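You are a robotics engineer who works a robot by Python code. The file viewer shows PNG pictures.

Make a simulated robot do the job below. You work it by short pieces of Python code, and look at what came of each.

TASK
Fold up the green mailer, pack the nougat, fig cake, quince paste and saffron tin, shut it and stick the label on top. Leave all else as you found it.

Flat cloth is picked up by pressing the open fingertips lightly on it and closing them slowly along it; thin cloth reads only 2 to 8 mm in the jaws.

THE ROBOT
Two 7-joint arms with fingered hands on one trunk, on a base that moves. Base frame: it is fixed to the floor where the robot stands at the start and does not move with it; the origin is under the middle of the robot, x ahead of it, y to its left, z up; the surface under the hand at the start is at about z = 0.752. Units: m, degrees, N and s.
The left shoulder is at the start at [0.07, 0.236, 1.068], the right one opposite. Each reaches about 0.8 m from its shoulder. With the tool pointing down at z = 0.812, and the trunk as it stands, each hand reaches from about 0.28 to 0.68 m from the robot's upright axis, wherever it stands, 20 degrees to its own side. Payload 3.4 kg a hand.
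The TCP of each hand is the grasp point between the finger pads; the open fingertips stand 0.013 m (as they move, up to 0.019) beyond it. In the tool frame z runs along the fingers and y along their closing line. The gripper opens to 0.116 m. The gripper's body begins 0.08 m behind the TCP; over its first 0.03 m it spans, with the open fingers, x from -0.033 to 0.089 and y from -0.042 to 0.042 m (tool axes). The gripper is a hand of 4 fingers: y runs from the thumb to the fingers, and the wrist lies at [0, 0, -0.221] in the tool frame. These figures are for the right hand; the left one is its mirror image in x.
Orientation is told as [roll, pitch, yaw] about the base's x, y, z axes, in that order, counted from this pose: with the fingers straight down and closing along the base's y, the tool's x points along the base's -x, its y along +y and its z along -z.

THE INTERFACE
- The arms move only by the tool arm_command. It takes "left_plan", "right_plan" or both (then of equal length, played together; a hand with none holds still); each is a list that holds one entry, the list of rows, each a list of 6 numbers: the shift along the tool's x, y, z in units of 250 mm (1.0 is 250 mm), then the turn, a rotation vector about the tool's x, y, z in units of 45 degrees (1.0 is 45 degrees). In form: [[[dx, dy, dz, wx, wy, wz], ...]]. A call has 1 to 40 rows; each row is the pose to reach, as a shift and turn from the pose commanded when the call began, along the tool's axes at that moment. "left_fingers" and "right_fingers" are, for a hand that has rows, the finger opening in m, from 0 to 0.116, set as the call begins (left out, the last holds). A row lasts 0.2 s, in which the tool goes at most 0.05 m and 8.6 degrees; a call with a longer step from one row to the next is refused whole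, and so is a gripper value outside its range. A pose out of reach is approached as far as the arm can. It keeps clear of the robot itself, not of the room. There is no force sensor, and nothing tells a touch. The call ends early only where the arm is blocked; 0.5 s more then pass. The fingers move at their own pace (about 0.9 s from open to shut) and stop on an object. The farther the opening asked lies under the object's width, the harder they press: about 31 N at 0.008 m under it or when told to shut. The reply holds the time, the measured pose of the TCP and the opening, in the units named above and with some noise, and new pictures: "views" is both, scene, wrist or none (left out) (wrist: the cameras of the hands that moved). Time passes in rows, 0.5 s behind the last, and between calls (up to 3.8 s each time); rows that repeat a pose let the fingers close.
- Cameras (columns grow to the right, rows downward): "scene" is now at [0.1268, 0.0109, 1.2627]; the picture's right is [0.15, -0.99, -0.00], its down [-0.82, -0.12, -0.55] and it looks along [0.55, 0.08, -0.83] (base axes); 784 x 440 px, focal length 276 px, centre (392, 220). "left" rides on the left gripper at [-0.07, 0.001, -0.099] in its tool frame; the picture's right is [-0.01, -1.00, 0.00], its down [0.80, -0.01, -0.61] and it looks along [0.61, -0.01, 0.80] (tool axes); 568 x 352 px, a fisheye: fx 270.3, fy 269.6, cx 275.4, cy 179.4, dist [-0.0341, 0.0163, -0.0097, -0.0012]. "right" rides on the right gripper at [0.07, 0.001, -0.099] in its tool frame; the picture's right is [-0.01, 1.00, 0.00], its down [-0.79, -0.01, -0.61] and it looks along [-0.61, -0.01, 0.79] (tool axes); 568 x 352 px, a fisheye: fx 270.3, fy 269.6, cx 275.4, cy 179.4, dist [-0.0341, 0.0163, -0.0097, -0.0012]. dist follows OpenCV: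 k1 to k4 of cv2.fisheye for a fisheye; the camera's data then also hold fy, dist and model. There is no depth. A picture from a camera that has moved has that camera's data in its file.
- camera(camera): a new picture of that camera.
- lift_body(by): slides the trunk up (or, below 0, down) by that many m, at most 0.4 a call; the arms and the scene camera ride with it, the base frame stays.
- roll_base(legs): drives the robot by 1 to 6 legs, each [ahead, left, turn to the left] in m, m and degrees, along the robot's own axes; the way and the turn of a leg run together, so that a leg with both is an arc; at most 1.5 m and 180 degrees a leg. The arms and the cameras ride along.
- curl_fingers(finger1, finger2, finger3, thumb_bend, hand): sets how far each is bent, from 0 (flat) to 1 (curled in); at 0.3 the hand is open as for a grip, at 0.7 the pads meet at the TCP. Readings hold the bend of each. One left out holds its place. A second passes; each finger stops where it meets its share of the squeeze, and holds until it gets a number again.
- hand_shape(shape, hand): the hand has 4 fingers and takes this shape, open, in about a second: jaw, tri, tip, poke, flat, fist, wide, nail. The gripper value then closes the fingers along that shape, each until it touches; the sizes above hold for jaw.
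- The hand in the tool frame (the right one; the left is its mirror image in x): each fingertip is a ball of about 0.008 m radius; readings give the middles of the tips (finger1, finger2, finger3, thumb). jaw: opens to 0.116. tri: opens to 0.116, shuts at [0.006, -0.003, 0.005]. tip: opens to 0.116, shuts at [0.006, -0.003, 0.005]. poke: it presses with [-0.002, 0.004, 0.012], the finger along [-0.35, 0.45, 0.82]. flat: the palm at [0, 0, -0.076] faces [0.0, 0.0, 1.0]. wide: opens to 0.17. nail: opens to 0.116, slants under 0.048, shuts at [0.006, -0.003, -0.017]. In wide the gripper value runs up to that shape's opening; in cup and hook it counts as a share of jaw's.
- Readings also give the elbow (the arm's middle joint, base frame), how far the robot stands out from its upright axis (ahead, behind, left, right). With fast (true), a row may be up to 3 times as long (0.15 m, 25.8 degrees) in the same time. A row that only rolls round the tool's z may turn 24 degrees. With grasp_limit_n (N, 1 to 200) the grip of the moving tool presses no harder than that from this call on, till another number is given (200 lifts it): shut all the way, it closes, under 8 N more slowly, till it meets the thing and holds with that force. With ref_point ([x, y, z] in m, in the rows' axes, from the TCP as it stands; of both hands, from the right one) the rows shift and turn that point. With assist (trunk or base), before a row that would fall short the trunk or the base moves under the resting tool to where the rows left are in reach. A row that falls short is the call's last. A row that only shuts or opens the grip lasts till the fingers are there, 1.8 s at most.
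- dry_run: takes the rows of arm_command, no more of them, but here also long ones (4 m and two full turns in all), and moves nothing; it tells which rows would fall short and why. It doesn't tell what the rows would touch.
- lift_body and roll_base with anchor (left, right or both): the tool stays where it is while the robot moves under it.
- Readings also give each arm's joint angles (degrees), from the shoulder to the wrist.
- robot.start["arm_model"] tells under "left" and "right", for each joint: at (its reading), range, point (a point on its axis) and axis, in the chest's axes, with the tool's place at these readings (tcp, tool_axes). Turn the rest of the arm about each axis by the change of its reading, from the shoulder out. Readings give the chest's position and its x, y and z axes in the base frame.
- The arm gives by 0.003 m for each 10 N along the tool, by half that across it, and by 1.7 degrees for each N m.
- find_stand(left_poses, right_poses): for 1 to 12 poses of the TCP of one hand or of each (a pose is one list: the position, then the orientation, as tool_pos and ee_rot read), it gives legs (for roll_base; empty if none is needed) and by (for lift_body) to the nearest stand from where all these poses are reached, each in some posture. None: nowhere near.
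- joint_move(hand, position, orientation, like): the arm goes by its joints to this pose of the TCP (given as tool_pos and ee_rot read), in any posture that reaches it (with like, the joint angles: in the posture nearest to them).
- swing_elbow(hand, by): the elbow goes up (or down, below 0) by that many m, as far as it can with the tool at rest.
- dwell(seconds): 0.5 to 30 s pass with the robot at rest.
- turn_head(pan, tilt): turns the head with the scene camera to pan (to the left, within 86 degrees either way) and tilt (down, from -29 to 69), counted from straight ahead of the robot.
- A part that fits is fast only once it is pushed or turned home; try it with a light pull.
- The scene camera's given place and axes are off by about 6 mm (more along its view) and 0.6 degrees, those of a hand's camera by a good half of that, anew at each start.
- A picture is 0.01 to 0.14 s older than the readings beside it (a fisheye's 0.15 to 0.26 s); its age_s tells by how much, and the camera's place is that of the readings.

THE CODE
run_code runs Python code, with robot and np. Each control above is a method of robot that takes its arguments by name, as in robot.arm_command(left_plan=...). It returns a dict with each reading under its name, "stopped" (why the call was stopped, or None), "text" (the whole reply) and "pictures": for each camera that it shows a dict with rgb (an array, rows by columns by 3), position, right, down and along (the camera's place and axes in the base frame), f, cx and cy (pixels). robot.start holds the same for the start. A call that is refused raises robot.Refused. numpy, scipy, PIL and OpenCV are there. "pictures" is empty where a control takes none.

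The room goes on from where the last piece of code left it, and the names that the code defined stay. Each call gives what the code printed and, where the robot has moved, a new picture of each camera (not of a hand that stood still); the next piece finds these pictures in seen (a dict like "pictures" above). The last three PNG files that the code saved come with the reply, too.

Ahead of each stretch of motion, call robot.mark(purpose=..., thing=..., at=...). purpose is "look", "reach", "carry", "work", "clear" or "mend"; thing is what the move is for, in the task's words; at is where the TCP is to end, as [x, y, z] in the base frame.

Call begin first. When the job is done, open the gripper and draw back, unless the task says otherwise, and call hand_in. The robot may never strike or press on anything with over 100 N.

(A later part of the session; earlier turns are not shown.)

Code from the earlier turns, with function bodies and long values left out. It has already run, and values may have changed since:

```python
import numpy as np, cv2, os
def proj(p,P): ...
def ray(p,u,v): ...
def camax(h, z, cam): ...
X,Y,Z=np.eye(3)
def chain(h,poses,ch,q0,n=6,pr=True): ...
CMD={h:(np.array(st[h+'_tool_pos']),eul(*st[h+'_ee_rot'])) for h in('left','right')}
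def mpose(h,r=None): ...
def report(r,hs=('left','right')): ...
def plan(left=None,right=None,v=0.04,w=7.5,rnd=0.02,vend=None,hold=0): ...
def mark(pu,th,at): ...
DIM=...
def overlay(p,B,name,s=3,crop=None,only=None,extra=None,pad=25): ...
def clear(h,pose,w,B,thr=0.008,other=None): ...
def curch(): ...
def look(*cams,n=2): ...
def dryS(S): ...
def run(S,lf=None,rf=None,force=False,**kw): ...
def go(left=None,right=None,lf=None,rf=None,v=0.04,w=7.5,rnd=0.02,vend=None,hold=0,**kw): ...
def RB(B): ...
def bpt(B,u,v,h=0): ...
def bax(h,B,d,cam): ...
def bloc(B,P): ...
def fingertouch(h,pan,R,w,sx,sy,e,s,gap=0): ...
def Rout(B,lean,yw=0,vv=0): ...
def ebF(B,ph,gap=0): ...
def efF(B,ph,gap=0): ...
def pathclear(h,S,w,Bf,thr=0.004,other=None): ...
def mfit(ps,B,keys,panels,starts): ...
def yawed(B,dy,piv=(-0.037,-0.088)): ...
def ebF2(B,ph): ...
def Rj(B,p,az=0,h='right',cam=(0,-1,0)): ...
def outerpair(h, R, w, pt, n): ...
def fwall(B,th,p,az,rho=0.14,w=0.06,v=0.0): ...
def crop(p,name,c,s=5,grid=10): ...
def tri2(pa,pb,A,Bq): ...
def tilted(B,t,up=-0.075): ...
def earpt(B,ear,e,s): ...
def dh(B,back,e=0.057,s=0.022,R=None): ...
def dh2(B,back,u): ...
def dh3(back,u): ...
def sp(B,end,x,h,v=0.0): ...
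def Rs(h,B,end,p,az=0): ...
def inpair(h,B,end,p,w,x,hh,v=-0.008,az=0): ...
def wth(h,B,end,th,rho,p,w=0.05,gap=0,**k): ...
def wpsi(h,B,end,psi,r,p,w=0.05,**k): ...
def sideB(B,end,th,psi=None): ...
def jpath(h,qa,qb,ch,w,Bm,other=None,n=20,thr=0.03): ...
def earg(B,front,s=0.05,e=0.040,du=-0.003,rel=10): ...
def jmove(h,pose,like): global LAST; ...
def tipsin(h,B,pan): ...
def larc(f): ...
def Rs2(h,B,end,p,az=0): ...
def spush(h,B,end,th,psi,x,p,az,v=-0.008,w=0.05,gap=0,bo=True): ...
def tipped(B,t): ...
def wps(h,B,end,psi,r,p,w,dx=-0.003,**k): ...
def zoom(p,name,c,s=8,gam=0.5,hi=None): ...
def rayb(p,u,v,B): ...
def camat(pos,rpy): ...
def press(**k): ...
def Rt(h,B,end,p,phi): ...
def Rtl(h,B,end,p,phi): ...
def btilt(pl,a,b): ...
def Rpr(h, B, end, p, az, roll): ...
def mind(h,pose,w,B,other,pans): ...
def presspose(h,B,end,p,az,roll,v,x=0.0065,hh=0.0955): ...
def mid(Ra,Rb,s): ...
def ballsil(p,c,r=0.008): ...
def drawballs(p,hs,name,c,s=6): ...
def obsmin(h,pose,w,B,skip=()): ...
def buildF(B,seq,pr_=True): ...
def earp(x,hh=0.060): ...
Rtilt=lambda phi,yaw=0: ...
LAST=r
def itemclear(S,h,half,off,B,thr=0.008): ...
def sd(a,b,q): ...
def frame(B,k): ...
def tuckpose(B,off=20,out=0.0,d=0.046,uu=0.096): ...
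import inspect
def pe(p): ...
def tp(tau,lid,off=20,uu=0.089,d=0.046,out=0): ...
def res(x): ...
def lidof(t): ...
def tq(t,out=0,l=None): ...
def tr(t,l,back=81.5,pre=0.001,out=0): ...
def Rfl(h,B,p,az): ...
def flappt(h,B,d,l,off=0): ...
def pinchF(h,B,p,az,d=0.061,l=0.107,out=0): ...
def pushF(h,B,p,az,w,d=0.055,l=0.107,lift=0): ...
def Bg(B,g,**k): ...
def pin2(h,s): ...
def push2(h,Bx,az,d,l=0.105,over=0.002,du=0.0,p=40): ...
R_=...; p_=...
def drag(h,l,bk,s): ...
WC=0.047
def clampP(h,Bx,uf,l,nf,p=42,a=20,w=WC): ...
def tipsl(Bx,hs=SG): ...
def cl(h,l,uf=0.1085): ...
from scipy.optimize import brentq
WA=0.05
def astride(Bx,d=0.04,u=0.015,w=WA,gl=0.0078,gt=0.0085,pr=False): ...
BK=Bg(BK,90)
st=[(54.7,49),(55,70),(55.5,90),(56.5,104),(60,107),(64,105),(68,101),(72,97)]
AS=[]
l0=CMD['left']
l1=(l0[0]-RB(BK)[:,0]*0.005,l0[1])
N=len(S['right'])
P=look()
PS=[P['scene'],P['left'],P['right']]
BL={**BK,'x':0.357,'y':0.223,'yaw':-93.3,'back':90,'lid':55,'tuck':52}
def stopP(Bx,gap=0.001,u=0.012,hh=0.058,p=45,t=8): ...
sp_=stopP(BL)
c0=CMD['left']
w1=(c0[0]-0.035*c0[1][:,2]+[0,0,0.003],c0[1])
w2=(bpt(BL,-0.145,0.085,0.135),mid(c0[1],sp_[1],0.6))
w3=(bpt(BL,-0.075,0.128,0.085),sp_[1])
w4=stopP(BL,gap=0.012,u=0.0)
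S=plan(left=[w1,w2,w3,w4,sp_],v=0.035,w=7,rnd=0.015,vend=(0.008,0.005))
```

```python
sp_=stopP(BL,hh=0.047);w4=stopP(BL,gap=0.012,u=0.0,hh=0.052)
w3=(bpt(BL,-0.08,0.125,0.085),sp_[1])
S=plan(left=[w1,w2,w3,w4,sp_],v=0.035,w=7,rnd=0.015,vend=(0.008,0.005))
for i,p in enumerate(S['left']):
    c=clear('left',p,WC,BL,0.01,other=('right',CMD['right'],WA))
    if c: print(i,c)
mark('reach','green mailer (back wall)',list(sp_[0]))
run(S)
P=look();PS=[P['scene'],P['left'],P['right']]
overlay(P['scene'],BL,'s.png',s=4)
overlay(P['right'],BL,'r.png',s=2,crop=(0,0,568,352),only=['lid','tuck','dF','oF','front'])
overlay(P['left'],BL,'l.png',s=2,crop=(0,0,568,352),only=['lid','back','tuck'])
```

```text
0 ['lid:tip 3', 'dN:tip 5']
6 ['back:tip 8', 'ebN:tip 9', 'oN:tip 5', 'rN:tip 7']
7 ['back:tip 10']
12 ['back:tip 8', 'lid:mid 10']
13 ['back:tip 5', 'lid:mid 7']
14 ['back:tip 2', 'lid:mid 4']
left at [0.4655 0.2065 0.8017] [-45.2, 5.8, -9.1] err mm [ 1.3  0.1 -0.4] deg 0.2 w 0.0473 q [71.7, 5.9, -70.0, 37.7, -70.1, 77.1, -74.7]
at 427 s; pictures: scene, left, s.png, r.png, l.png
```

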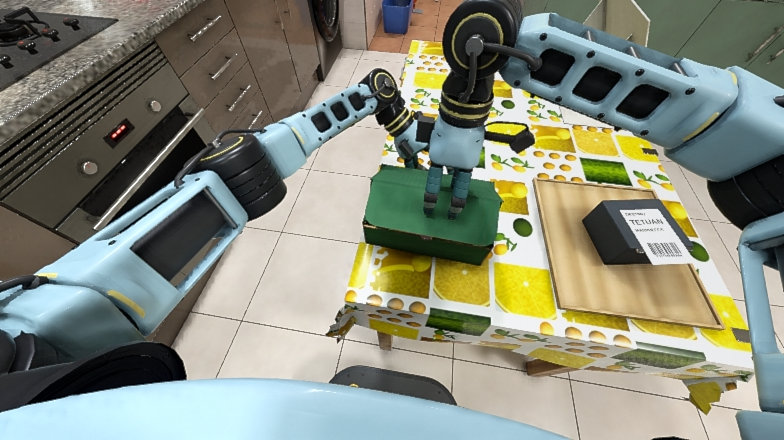

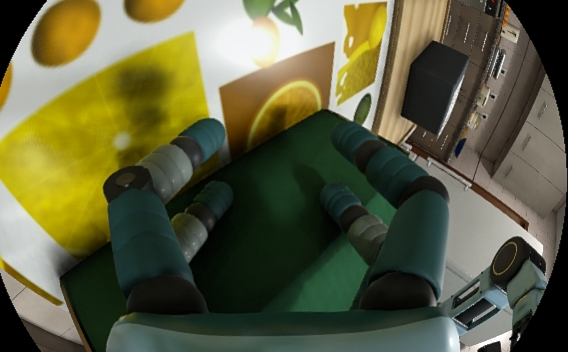

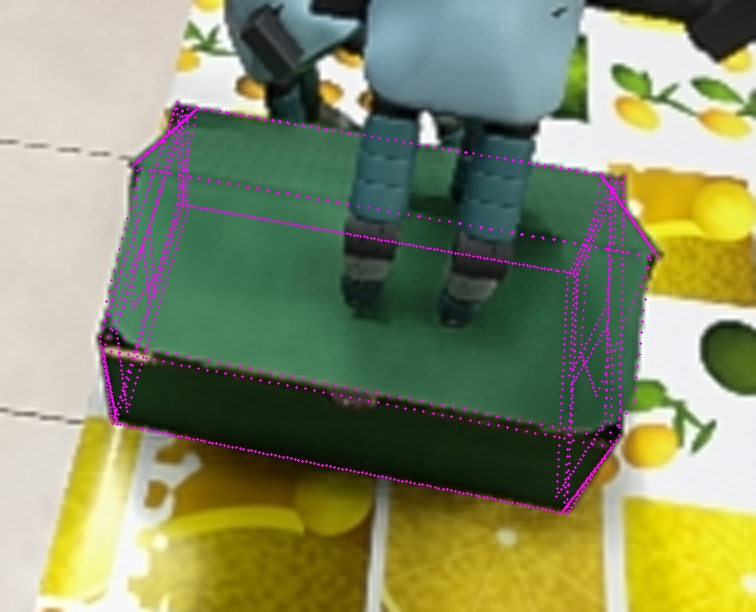

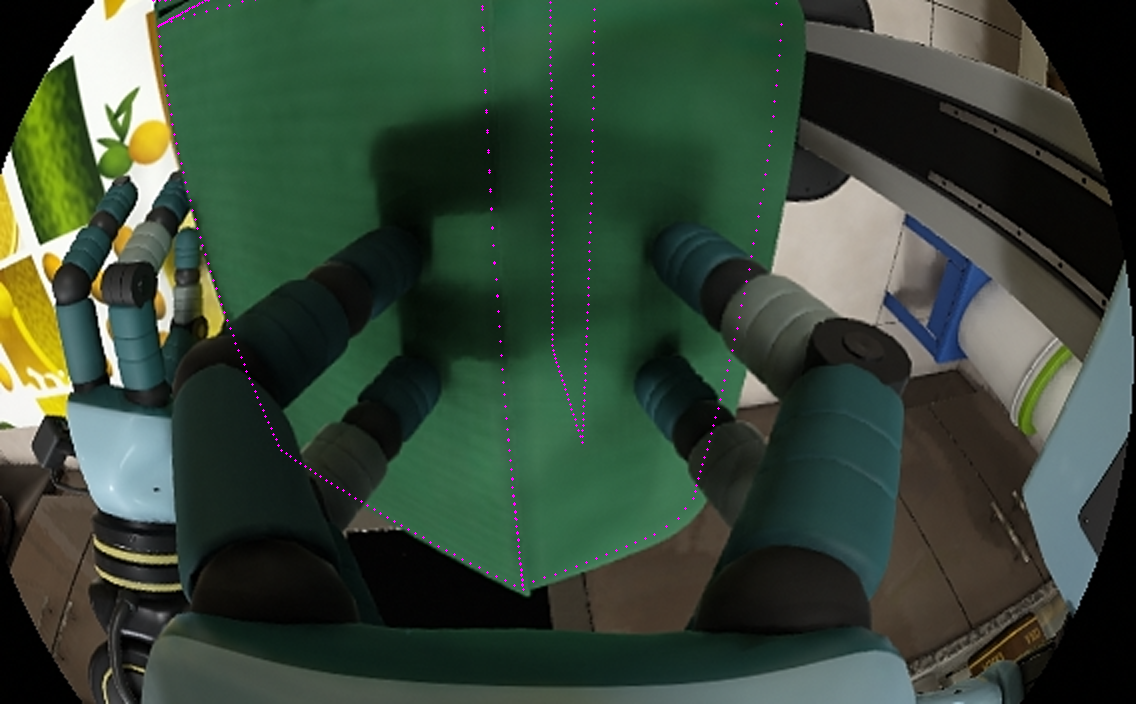

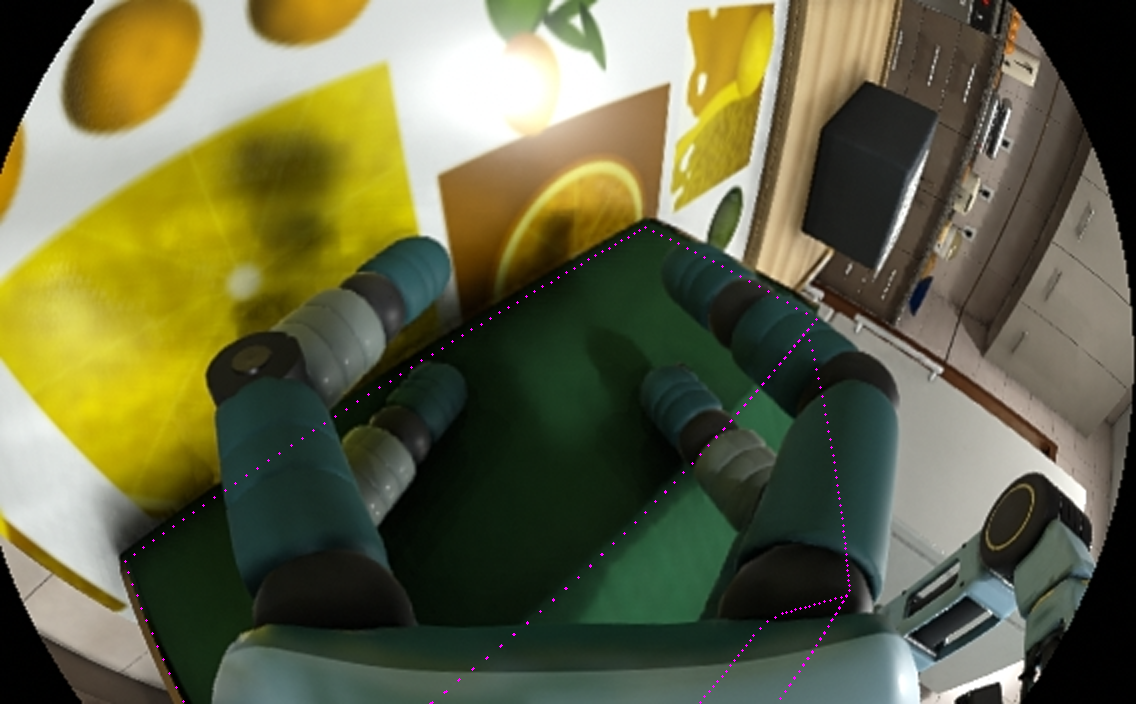

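```python
def asb(l,t,d=0.04,pr=False): return astride({**BL,'lid':l,'tuck':t},d=d,pr=pr)
W6=[asb(l,t) for l,t in((55,56),(55,64),(55,72),(55.2,80),(55.4,88),(55.7,96),(56,103),(57,107))]
mark('work','green mailer (tuck flap)',list(W6[-1][0]))
go(right=W6,v=0.006,w=4,rnd=0.003)
P=look();PS=[P['scene'],P['left'],P['right']]
BM={**BL,'lid':57,'tuck':107}
overlay(P['scene'],BM,'s.png',s=5)
overlay(P['right'],BM,'r.png',s=2,crop=(0,0,568,352),only=['lid','tuck','dF','oF','front','oN'])
zoom(P['scene'],'s2.png',(350,150,520,275),s=6,gam=0.6)
report(LAST);print(LAST['right_fingertips'])
```

```text
right at [0.3194 0.2125 0.8949] [-13.9, -0.1, 86.7] err mm [0.1 2.3 0.3] deg 0.5 w 0.0505 q [96.1, 26.7, -88.2, 113.7, -97.4, 92.0, 90.3]
left at [0.4651 0.2067 0.802 ] [-45.2, 5.8, -9.1] err mm [ 0.9  0.3 -0.1] deg 0.2 w 0.048 q [71.8, 5.7, -70.0, 37.2, -70.0, 77.2, -74.9]
right at [0.3194 0.2125 0.8949] [-13.9, -0.1, 86.7] err mm [0.1 2.3 0.3] deg 0.5 w 0.0505 q [96.1, 26.7, -88.2, 113.7, -97.4, 92.0, 90.3]
[[0.0193, 0.0341, 0.0036], [-0.0189, 0.0344, 0.0051], [-0.0192, -0.0337, 0.005], [0.0189, -0.0326, 0.0054]]
at 429 s; pictures: scene, right, s.png, r.png, s2.png
```

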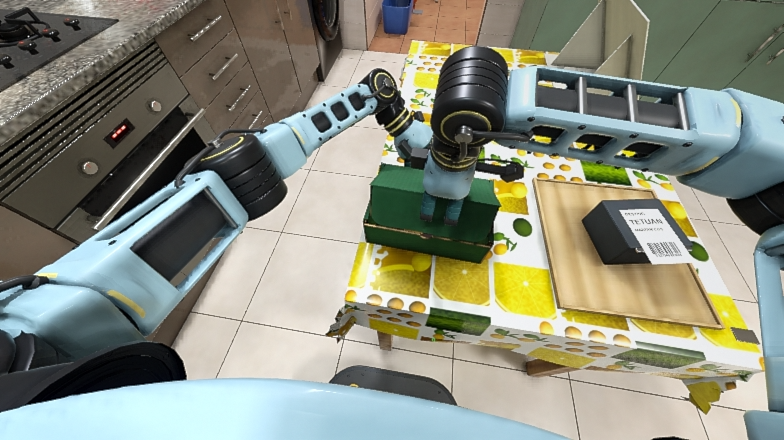

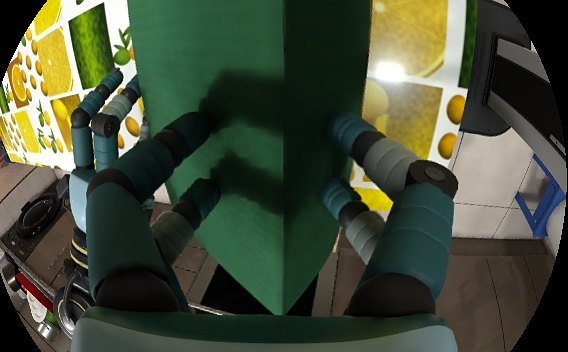

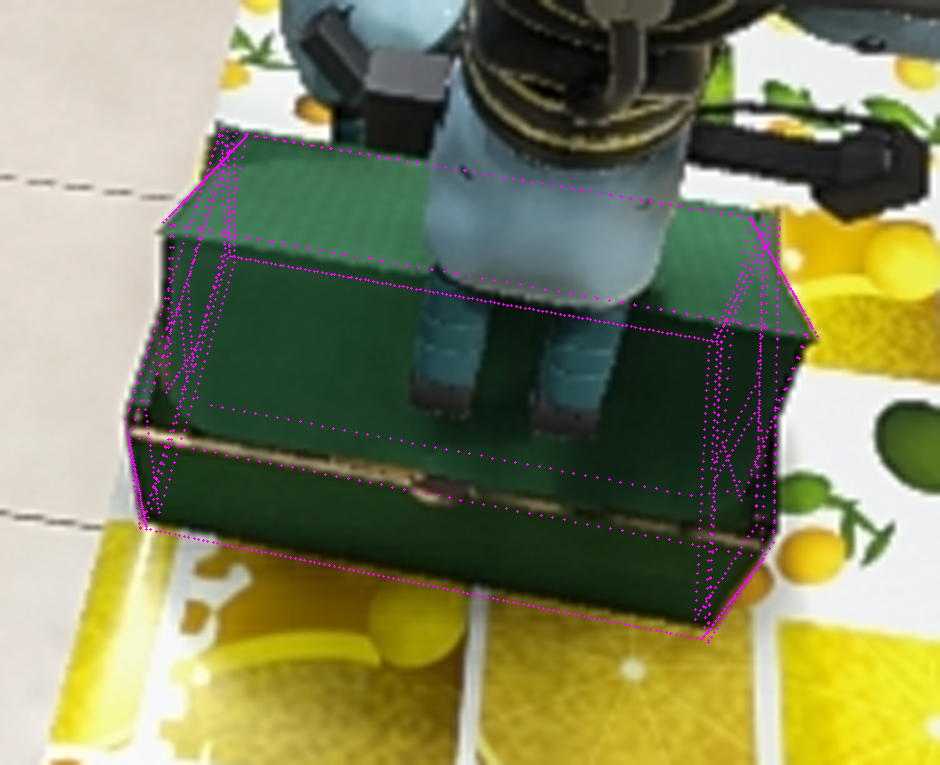

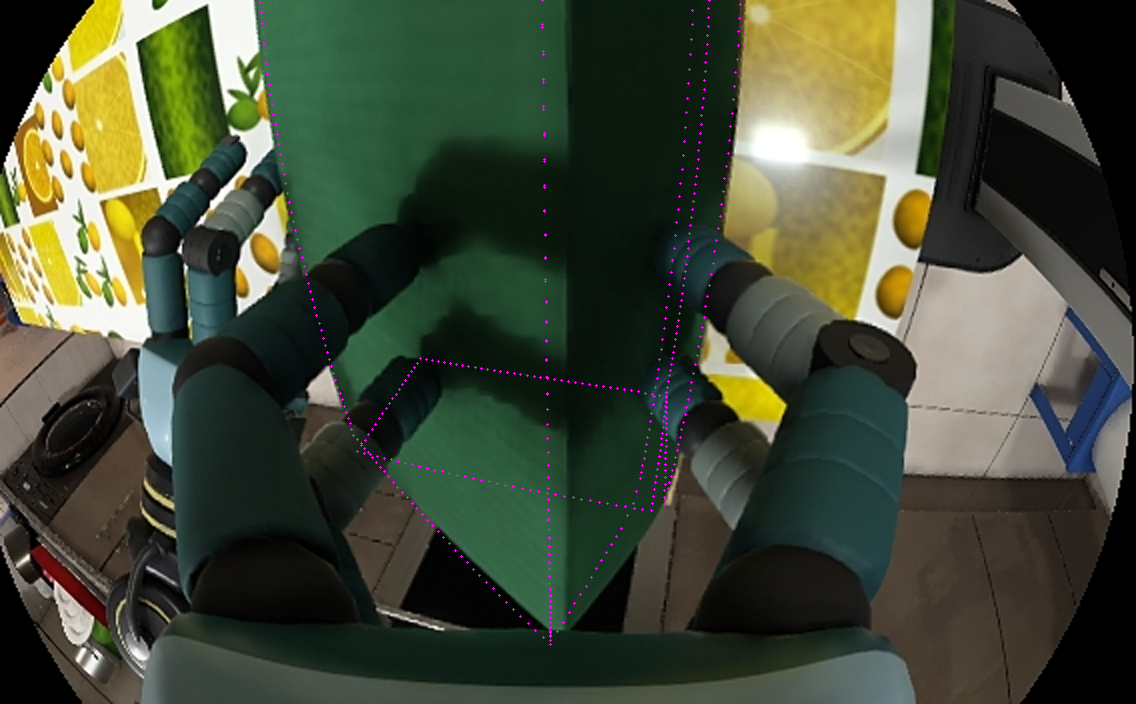

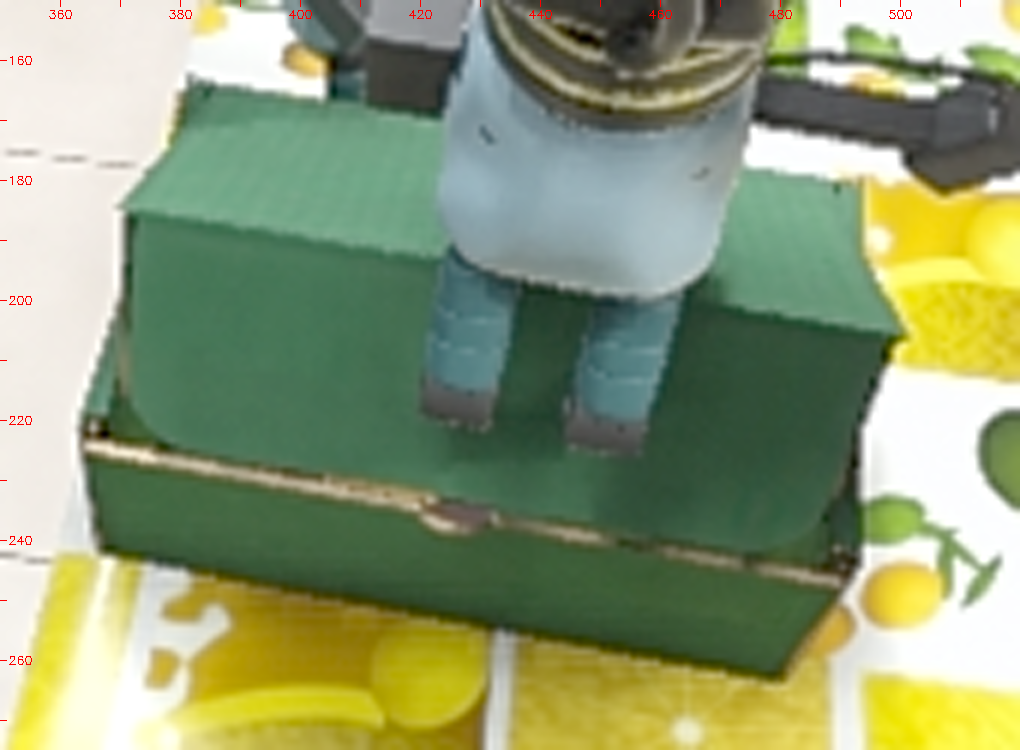

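```python
zoom(P['right'],'r.png',(320,0,390,120),s=8,gam=0.45,hi=0.35)
zoom(P['right'],'r2.png',(290,200,360,320),s=8,gam=0.45,hi=0.35)
zoom(P['scene'],'s2.png',(360,205,420,240),s=16,gam=0.6,hi=0.6)
```

```text
at 429 s; pictures: r.png, r2.png, s2.png
```

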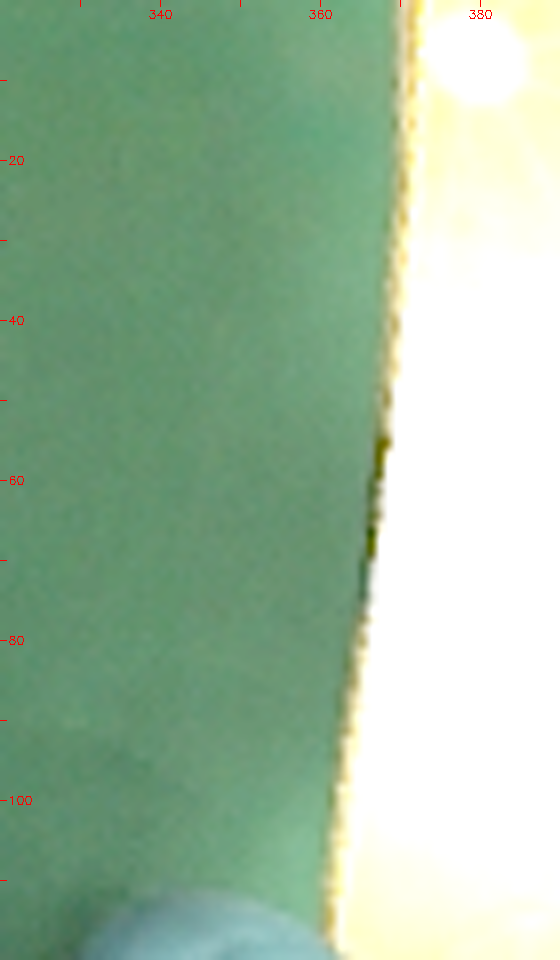

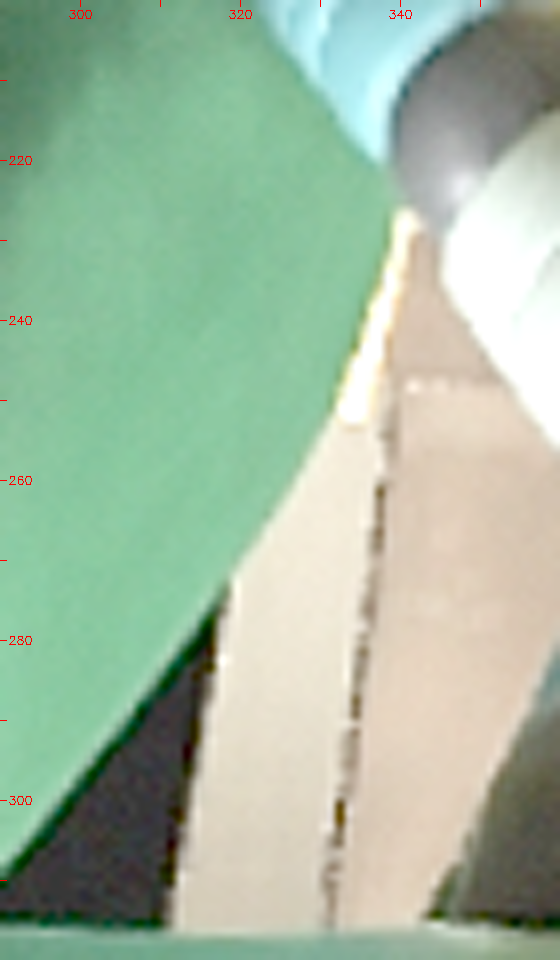

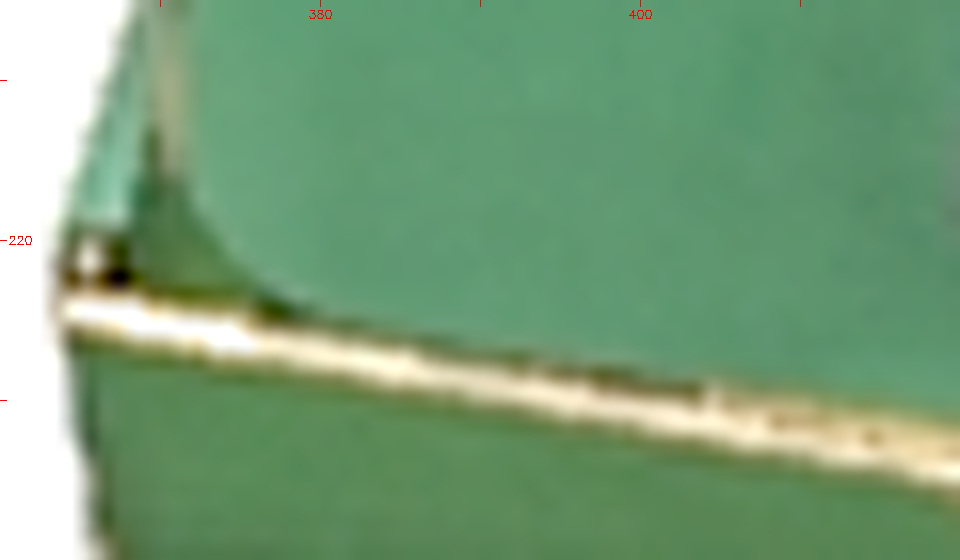

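```python
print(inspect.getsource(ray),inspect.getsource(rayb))
def vhline(p,u,v,Bx):
    d=RB(Bx).T@rayb(p,u,v);o=bloc(Bx,p['position']);return o[1:],d[1:]/np.linalg.norm(d[1:])
def vh(a,b):
    (o1,d1),(o2,d2)=a,b;t=np.linalg.solve(np.array([d1,-d2]).T,o2-o1);return np.round(o1+t[0]*d1,4)
ps,pr=P['scene'],P['right']
print('cams',np.round(bloc(BL,ps['position']),3),np.round(bloc(BL,pr['position']),3))
print('corner',vh(vhline(ps,410,191,BL),vhline(pr,284.5,50,BL)))
print('wall top',vh(vhline(ps,395,229.3,BL),vhline(pr,369.5,40,BL)))
print('tuck tip if at wall',vh(vhline(ps,395,227.0,BL),vhline(pr,368,40,BL)))
print('tuck tip if at 358',vh(vhline(ps,395,227.0,BL),vhline(pr,358,40,BL)))
p_,R_=mpose('right')
print([np.round(bloc(BL,p_+R_@np.array(t)),4).tolist() for t in LAST['right_fingertips']])
im=pr['rgb'].astype(float)
for r in (10,30,45,90): print(r,np.round(im[r-4:r+5,345:378,1].mean(0)).astype(int).tolist())
```

```text
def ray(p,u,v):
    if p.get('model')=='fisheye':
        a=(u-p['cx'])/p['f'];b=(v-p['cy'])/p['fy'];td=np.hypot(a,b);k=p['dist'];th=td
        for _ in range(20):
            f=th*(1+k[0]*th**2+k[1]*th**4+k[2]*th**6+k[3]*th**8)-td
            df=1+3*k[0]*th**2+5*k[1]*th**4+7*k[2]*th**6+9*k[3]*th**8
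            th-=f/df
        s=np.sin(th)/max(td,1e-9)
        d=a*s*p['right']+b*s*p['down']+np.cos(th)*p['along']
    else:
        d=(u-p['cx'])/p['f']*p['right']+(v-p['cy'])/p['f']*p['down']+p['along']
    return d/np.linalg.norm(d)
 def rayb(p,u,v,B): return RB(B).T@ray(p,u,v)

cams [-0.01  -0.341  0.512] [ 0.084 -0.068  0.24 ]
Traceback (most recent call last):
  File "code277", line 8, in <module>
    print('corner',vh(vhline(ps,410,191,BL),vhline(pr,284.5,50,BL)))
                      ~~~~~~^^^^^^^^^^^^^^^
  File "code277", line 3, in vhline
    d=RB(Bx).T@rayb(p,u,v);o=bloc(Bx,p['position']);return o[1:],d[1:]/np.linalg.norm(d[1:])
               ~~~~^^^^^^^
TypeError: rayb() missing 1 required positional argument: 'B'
at 429 s; pictures: none, as the robot has not moved
```

```python
def vhline(p,u,v,Bx):
    d=rayb(p,u,v,Bx);o=bloc(Bx,p['position']);return o[1:],d[1:]/np.linalg.norm(d[1:])
print('corner',vh(vhline(ps,410,191,BL),vhline(pr,284.5,50,BL)))
print('wall top',vh(vhline(ps,395,229.3,BL),vhline(pr,369.5,40,BL)))
print('tuck tip if at wall',vh(vhline(ps,395,227.0,BL),vhline(pr,368,40,BL)))
print('tuck tip if at 358',vh(vhline(ps,395,227.0,BL),vhline(pr,358,40,BL)))
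p_,R_=mpose('right')
print([np.round(bloc(BL,p_+R_@np.array(t)),4).tolist() for t in LAST['right_fingertips']])
im=pr['rgb'].astype(float)
for r in (10,30,45,65,90): print(r,np.round(im[r-2:r+3,345:378,1].mean(0)).astype(int).tolist())
asb(57,107,pr=True)
```

```text
corner [-0.0522  0.1647]
wall top [-0.0827  0.0886]
tuck tip if at wall [-0.0814  0.0942]
tuck tip if at 358 [-0.0766  0.0864]
[[0.0319, -0.0692, 0.1297], [-0.0063, -0.0691, 0.1282], [-0.0065, -0.003, 0.1447], [0.0316, -0.004, 0.144]]
10 [27, 28, 28, 28, 28, 29, 30, 30, 31, 31, 32, 34, 34, 35, 36, 35, 36, 36, 37, 36, 37, 37, 39, 37, 40, 66, 67, 125, 148, 153, 161, 172, 181]
30 [27, 28, 27, 27, 27, 28, 29, 29, 29, 30, 31, 31, 33, 34, 35, 36, 36, 37, 38, 38, 39, 40, 38, 40, 59, 80, 142, 152, 153, 156, 154, 151, 149]
45 [27, 28, 28, 28, 30, 29, 29, 29, 28, 30, 31, 32, 31, 32, 33, 33, 34, 34, 35, 37, 37, 36, 38, 46, 80, 156, 157, 154, 156, 161, 166, 168, 167]
65 [26, 26, 26, 26, 26, 26, 26, 26, 27, 27, 26, 26, 26, 26, 26, 26, 28, 28, 27, 28, 24, 14, 67, 184, 187, 187, 190, 194, 202, 211, 221, 230, 238]
90 [28, 27, 28, 28, 28, 28, 28, 28, 29, 29, 30, 29, 29, 30, 30, 31, 29, 30, 49, 86, 157, 179, 177, 178, 180, 182, 185, 185, 187, 188, 191, 191, 192]
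a 0.048 F [-0.     -0.0677  0.128 ] Rr [-0.     -0.0037  0.1444] tucktip [-0.     -0.0691  0.0921]
at 429 s; pictures: none, as the robot has not moved
```

```python
go(right=[asb(57,110.5),asb(57,114)],v=0.003,w=3,rnd=0.0)
P=look('scene','right');ps,pr=P['scene'],P['right']
zoom(pr,'r.png',(260,0,400,320),s=3,gam=0.45,hi=0.35)
zoom(ps,'s2.png',(350,150,520,275),s=6,gam=0.6)
im=pr['rgb'].astype(float)
for r in (10,30,45,65,90): print(r,np.round(im[r-2:r+3,345:385,1].mean(0)).astype(int).tolist())
```

```text
right at [0.3237 0.2104 0.8928] [-13.4, 0.0, 86.8] err mm [-0.3  0.5  0.8] deg 0.1 w 0.0499 q [95.7, 26.6, -88.3, 112.3, -97.2, 91.8, 89.0]
10 [31, 32, 31, 33, 33, 32, 31, 29, 28, 27, 33, 38, 37, 38, 40, 40, 38, 39, 39, 38, 38, 36, 34, 30, 28, 27, 26, 22, 22, 62, 76, 71, 70, 69, 149, 184, 187, 189, 193, 194]
30 [30, 30, 30, 30, 30, 30, 29, 31, 31, 35, 50, 49, 48, 47, 47, 46, 46, 46, 45, 42, 40, 38, 34, 32, 30, 30, 26, 40, 77, 77, 74, 68, 89, 148, 155, 154, 154, 155, 154, 155]
45 [28, 27, 27, 26, 26, 27, 27, 27, 31, 43, 46, 46, 48, 47, 47, 48, 48, 48, 46, 46, 44, 42, 39, 35, 34, 31, 43, 70, 68, 67, 64, 116, 163, 163, 163, 165, 167, 170, 171, 172]
65 [24, 24, 24, 25, 24, 24, 26, 43, 50, 50, 50, 48, 49, 49, 47, 46, 45, 45, 43, 42, 41, 40, 38, 39, 41, 43, 40, 35, 44, 151, 245, 248, 248, 250, 252, 252, 253, 252, 252, 253]
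90 [25, 25, 25, 25, 33, 49, 51, 53, 54, 52, 51, 51, 52, 51, 51, 49, 46, 43, 41, 38, 34, 48, 65, 63, 58, 66, 130, 195, 190, 188, 192, 193, 194, 195, 196, 198, 200, 201, 199, 197]
at 431 s; pictures: scene, right, r.png, s2.png
```

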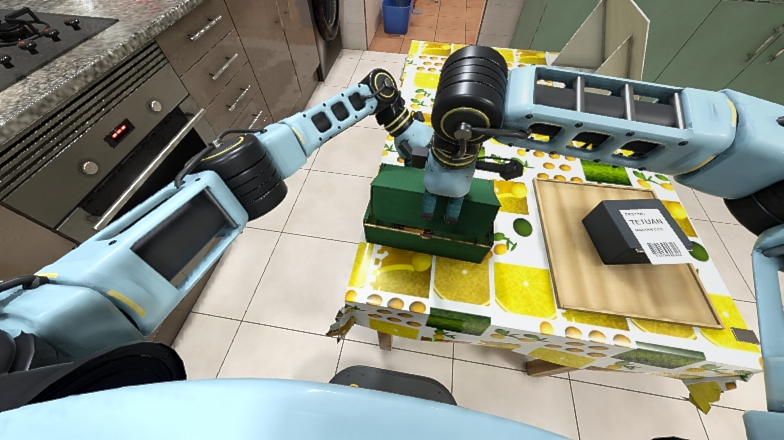

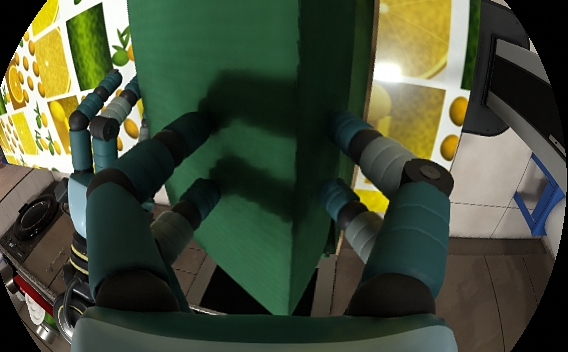

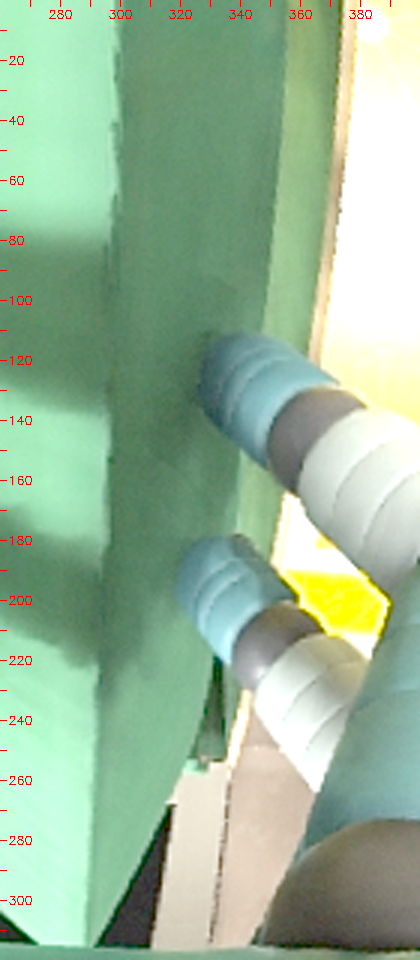

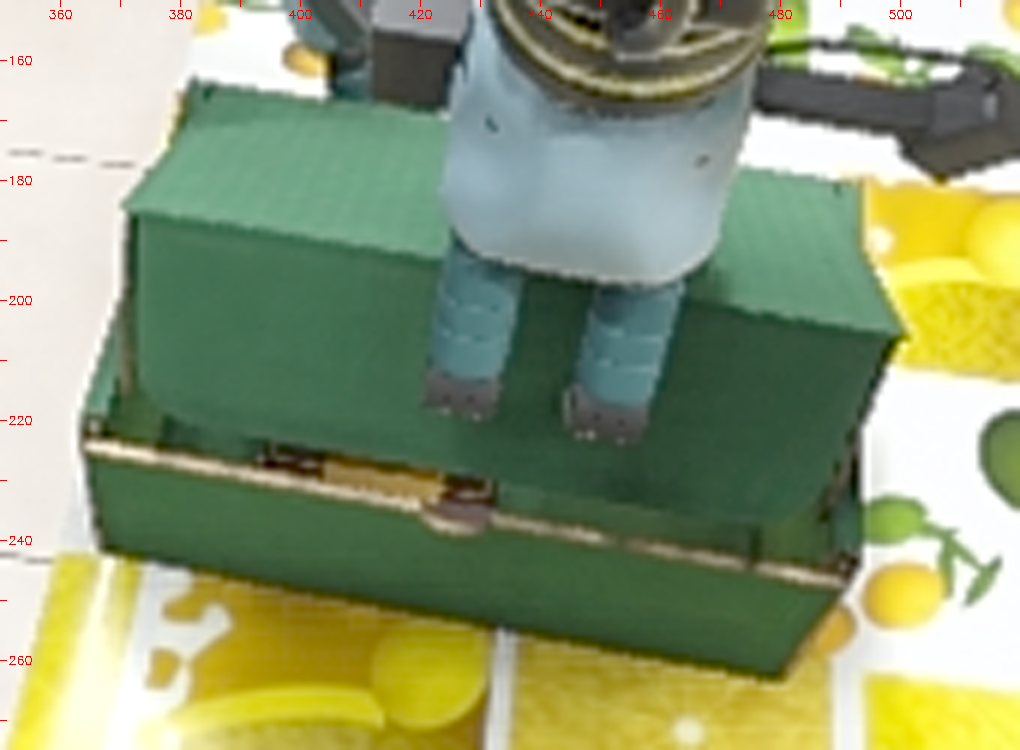

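```python
def shutP(l,a=0.043,hf=0.100,u=0.015):
    Bx={**BL,'lid':l};Ml=frame(Bx,'lid');uh=RB(Bx)[:,0]
    Rr=Ml[:3,3]+(DIM['L']-a)*Ml[:3,0]-0.0078*Ml[:3,2]
    s=WA+0.016;dh=hf-bloc(Bx,Rr)[2];y=RB(Bx)@np.array([0,-np.sqrt(s*s-dh*dh),dh])/s
    z=np.cross(uh,y);z*=np.sign(z@Ml[:3,2]);R=camax('right',z,uh)
    return (Rr+y*s/2+uh*u-0.005*R[:,2],R)
W7=[asb(60,112.5,pr=True),asb(64,109.5,pr=True),asb(67.5,105,pr=True)]+[shutP(l,a) for l,a in((72,0.045),(77,0.043),(82,0.041),(86,0.040),(90,0.040))]
for p in W7: print(np.round(bloc(BL,p[0]),4),np.round(p[1][:,2],2),clear('right',p,WA,{k:v for k,v in {**BL,'lid':90,'tuck':90}.items()},0.008,other=('left',CMD['left'],WC)))
mark('work','green mailer (lid)',list(W7[-1][0]))
go(right=W7,v=0.006,w=4,rnd=0.003)
P=look();ps,pr=P['scene'],P['right']
zoom(ps,'s2.png',(350,150,520,275),s=6,gam=0.6)
overlay(pr,{**BL,'lid':90,'tuck':88},'r.png',s=2,crop=(0,0,568,352),only=['lid','oF','front','oN'])
print(LAST['right_fingertips'])
```

```text
a 0.053 F [-0.     -0.0662  0.119 ] Rr [-0.     -0.003   0.1379] tucktip [-0.     -0.0623  0.0831]
a 0.050 F [-0.     -0.0704  0.1095] Rr [-0.     -0.0088  0.1333] tucktip [-0.     -0.0659  0.0738]
a 0.047 F [-0.     -0.0748  0.1015] Rr [-0.     -0.015   0.1293] tucktip [-0.     -0.0709  0.0657]
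[ 0.015  -0.036   0.1332] [ 0.29 -0.02 -0.96] []
[ 0.015  -0.0414  0.1261] [ 0.36 -0.02 -0.93] []
[ 0.015  -0.047   0.1199] [ 0.42 -0.02 -0.91] []
[ 0.015  -0.0527  0.116 ] [ 0.34 -0.02 -0.94] []
[ 0.015  -0.0583  0.1121] [ 0.22 -0.01 -0.98] []
[ 0.015  -0.0627  0.1079] [ 0.09 -0.01 -1.  ] []
[ 0.015  -0.0646  0.1042] [-0.02  0.   -1.  ] ['lid:tip 5']
[ 0.015  -0.0645  0.1004] [-0.14  0.01 -0.99] ['lid:tip -2']
right at [0.2917 0.2119 0.8538] [7.8, -0.2, 86.8] err mm [-0.1  0.2 -0.1] deg 0.3 w 0.0491 q [88.1, 25.0, -87.0, 102.2, -83.6, 93.5, 81.0]
[[0.0192, 0.0324, 0.0049], [-0.0185, 0.0335, 0.0056], [-0.0192, -0.0337, 0.005], [0.0193, -0.0312, 0.0046]]
at 434 s; pictures: scene, right, s2.png, r.png
```

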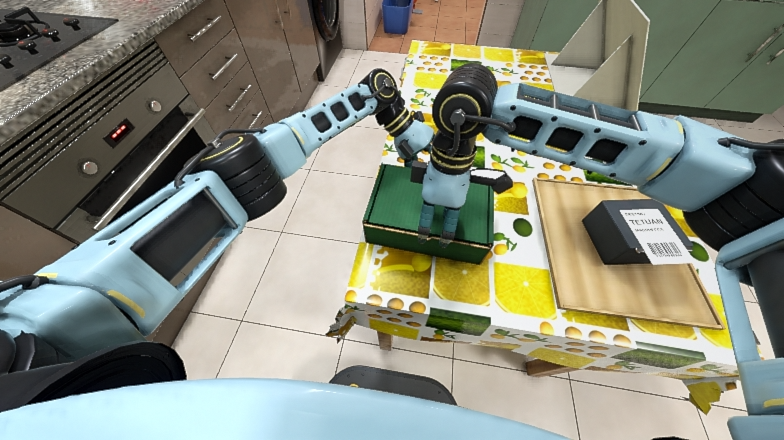

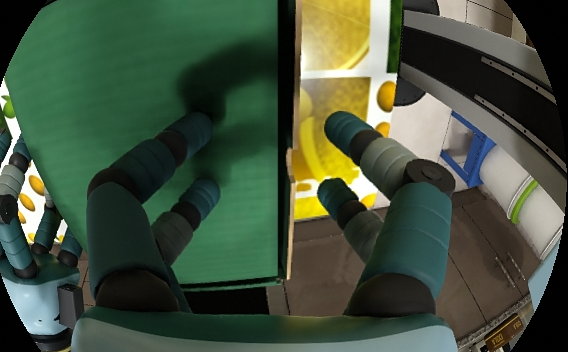

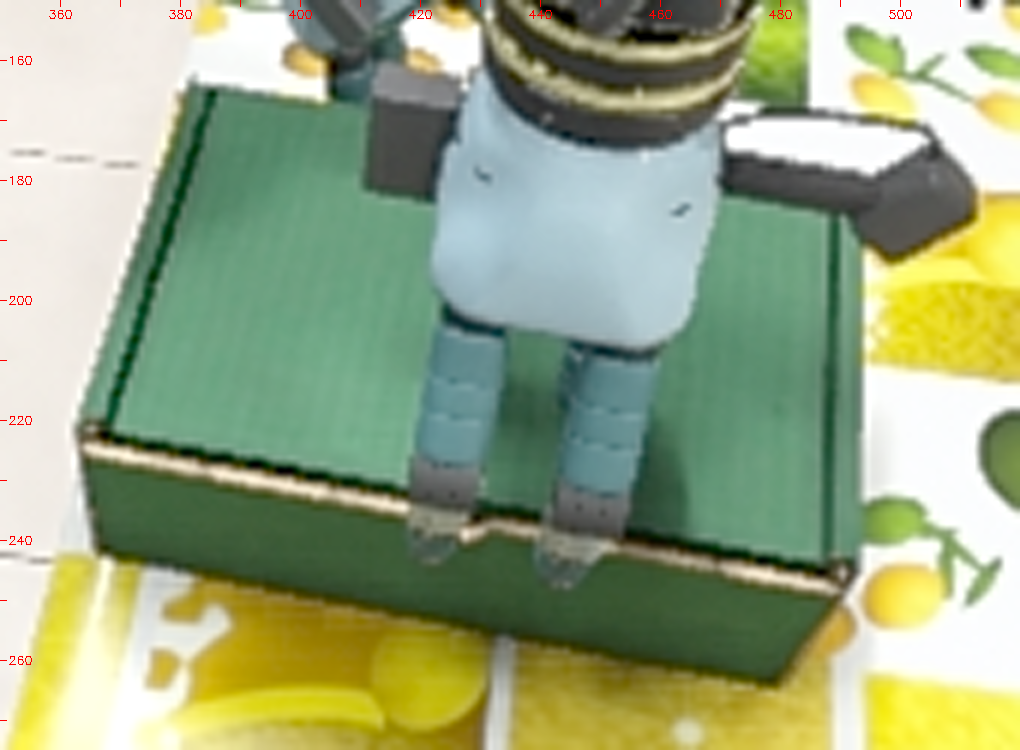

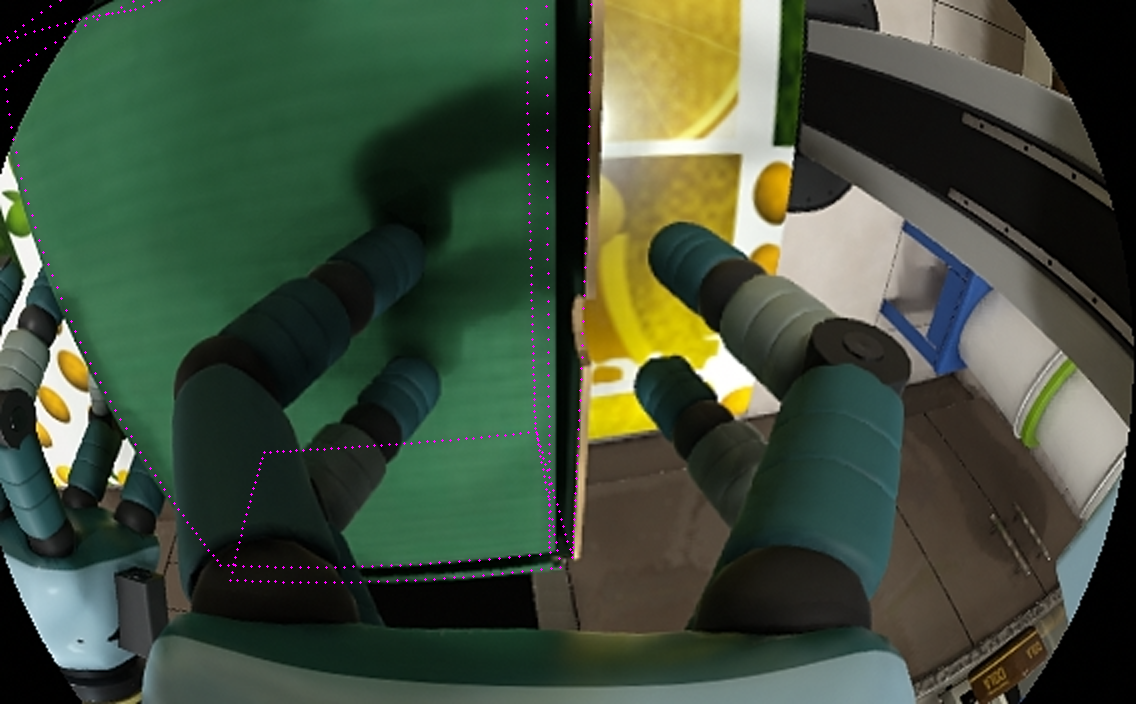

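```python
zoom(ps,'s2.png',(575,190,705,280),s=8,gam=0.8)
lc=np.array([[0.399,-0.138,0.834],[0.414,-0.214,0.834],[0.299,-0.236,0.834],[0.285,-0.161,0.834]])
print(proj(ps,lc))
zoom(P['left'],'l.png',(380,20,500,160),s=7,gam=0.6)
print(proj(P['left'],lc))
ya=np.radians(11.3);Ld=np.array([np.cos(ya),np.sin(ya),0]);Lw=np.array([-np.sin(ya),np.cos(ya),0])
near=(lc[2]+lc[3])/2
def labP(inn=0.012,pit=0,out=0,dz=0,near=near):
    p=np.radians(pit);z=Ld*np.cos(p)-Z*np.sin(p);R=camax('right',z,-Lw)
    return (near+Ld*inn+Z*dz-(0.005+out)*z,R)
def layP(pit,hgt,u,v=0.0,az=0):
    p=np.radians(pit);a=np.radians(az);z=np.array([-np.cos(p)*np.cos(a),np.cos(p)*np.sin(a),-np.sin(p)]);R=bax('right',BL,z,[np.sin(a),np.cos(a),0])
    return (bpt(BL,u,v,0.084+hgt)-0.005*R[:,2],R)
c0=CMD['right']
w1=(c0[0]+[-0.005,-0.005,0.035],c0[1]);pre=labP(out=0.045,pit=5)
w2=(np.array([0.26,-0.05,0.895]),mid(c0[1],pre[1],0.55))
seq=[w1,w2,pre,labP(pit=5),labP(pit=5,out=0.03,dz=0.04),(np.array([0.3,0.0,0.91]),mid(pre[1],layP(18,0.035,0.04)[1],0.6)),layP(18,0.035,0.04)]
chain('right',seq,curch(),LAST['right_joint angles'])
print(dryS(plan(right=seq)))
for p in seq: print(clear('right',p,0.03,{**BL,'lid':90,'tuck':90},0.02))
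```

```text
[[618.76089236 209.48586905]
 [657.3867632  208.53886814]
 [695.81100189 263.58820521]
 [652.47660312 264.49075463]]
[[456.53942741  93.60680573]
 [466.47154547  73.6560937 ]
 [449.85010612 121.64622222]
 [437.85766761 143.78934037]]
[0.287 0.207 0.889] [104.  26. -99. 103. -70.  87.  79.] err 0.000 0.0 elbow [ 0.22 -0.08  1.13]
[ 0.26  -0.05   0.895] [  86.  129.  -91.  143. -117.   49.   41.] err 0.159 19.7 elbow [-0.18 -0.22  1.08]
[ 0.255 -0.206  0.838] [  35.  114. -102.  119. -104.  -59.   -1.] err 0.000 0.0 elbow [-0.09 -0.25  1.13]
[ 0.299 -0.197  0.834] [ 22. 109. -85. 117. -96. -57.  -5.] err 0.000 0.0 elbow [-0.05 -0.26  1.13]
[ 0.27  -0.203  0.877] [ 20. 120. -86. 124. -98. -61.  -0.] err 0.000 0.0 elbow [-0.07 -0.24  1.17]
[0.3  0.   0.91] [  -8.  125.  -37.  128. -125.  -49.   21.] err 0.000 0.0 elbow [ 0.01 -0.23  1.21]
[0.354 0.178 0.874] [ -58.  143.   21.  104. -134.  -48.   39.] err 0.000 0.0 elbow [ 0.17 -0.15  1.16]
(False, '28 rows: right hand would fall short: row 6, 7, 8, 9, 10, 11, 12, 13, 14, 15, 16, 17, 18, 19, 20, 21, 22, 23, 24, 25, 26 (row 6: joint 4 at its end (1 is at the shoulder); short by 0.023 m and 5.0 degrees; another posture of the arm reaches the last pose; with assist the robot looks for a place from which the rows are in reach)')
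[]
[]
['tray:prox 15']
['tray:prox 11', 'disp:tip 17', 'label:tip 13']
['label:tip 19']
[]
['efF:prox 13', 'ebF:prox 14', 'lid:prox -8', 'dF:prox 1', 'oF:prox 8', 'rF:prox 2', 'iF:prox 2']
at 434 s; pictures: scene, s2.png, l.png
```

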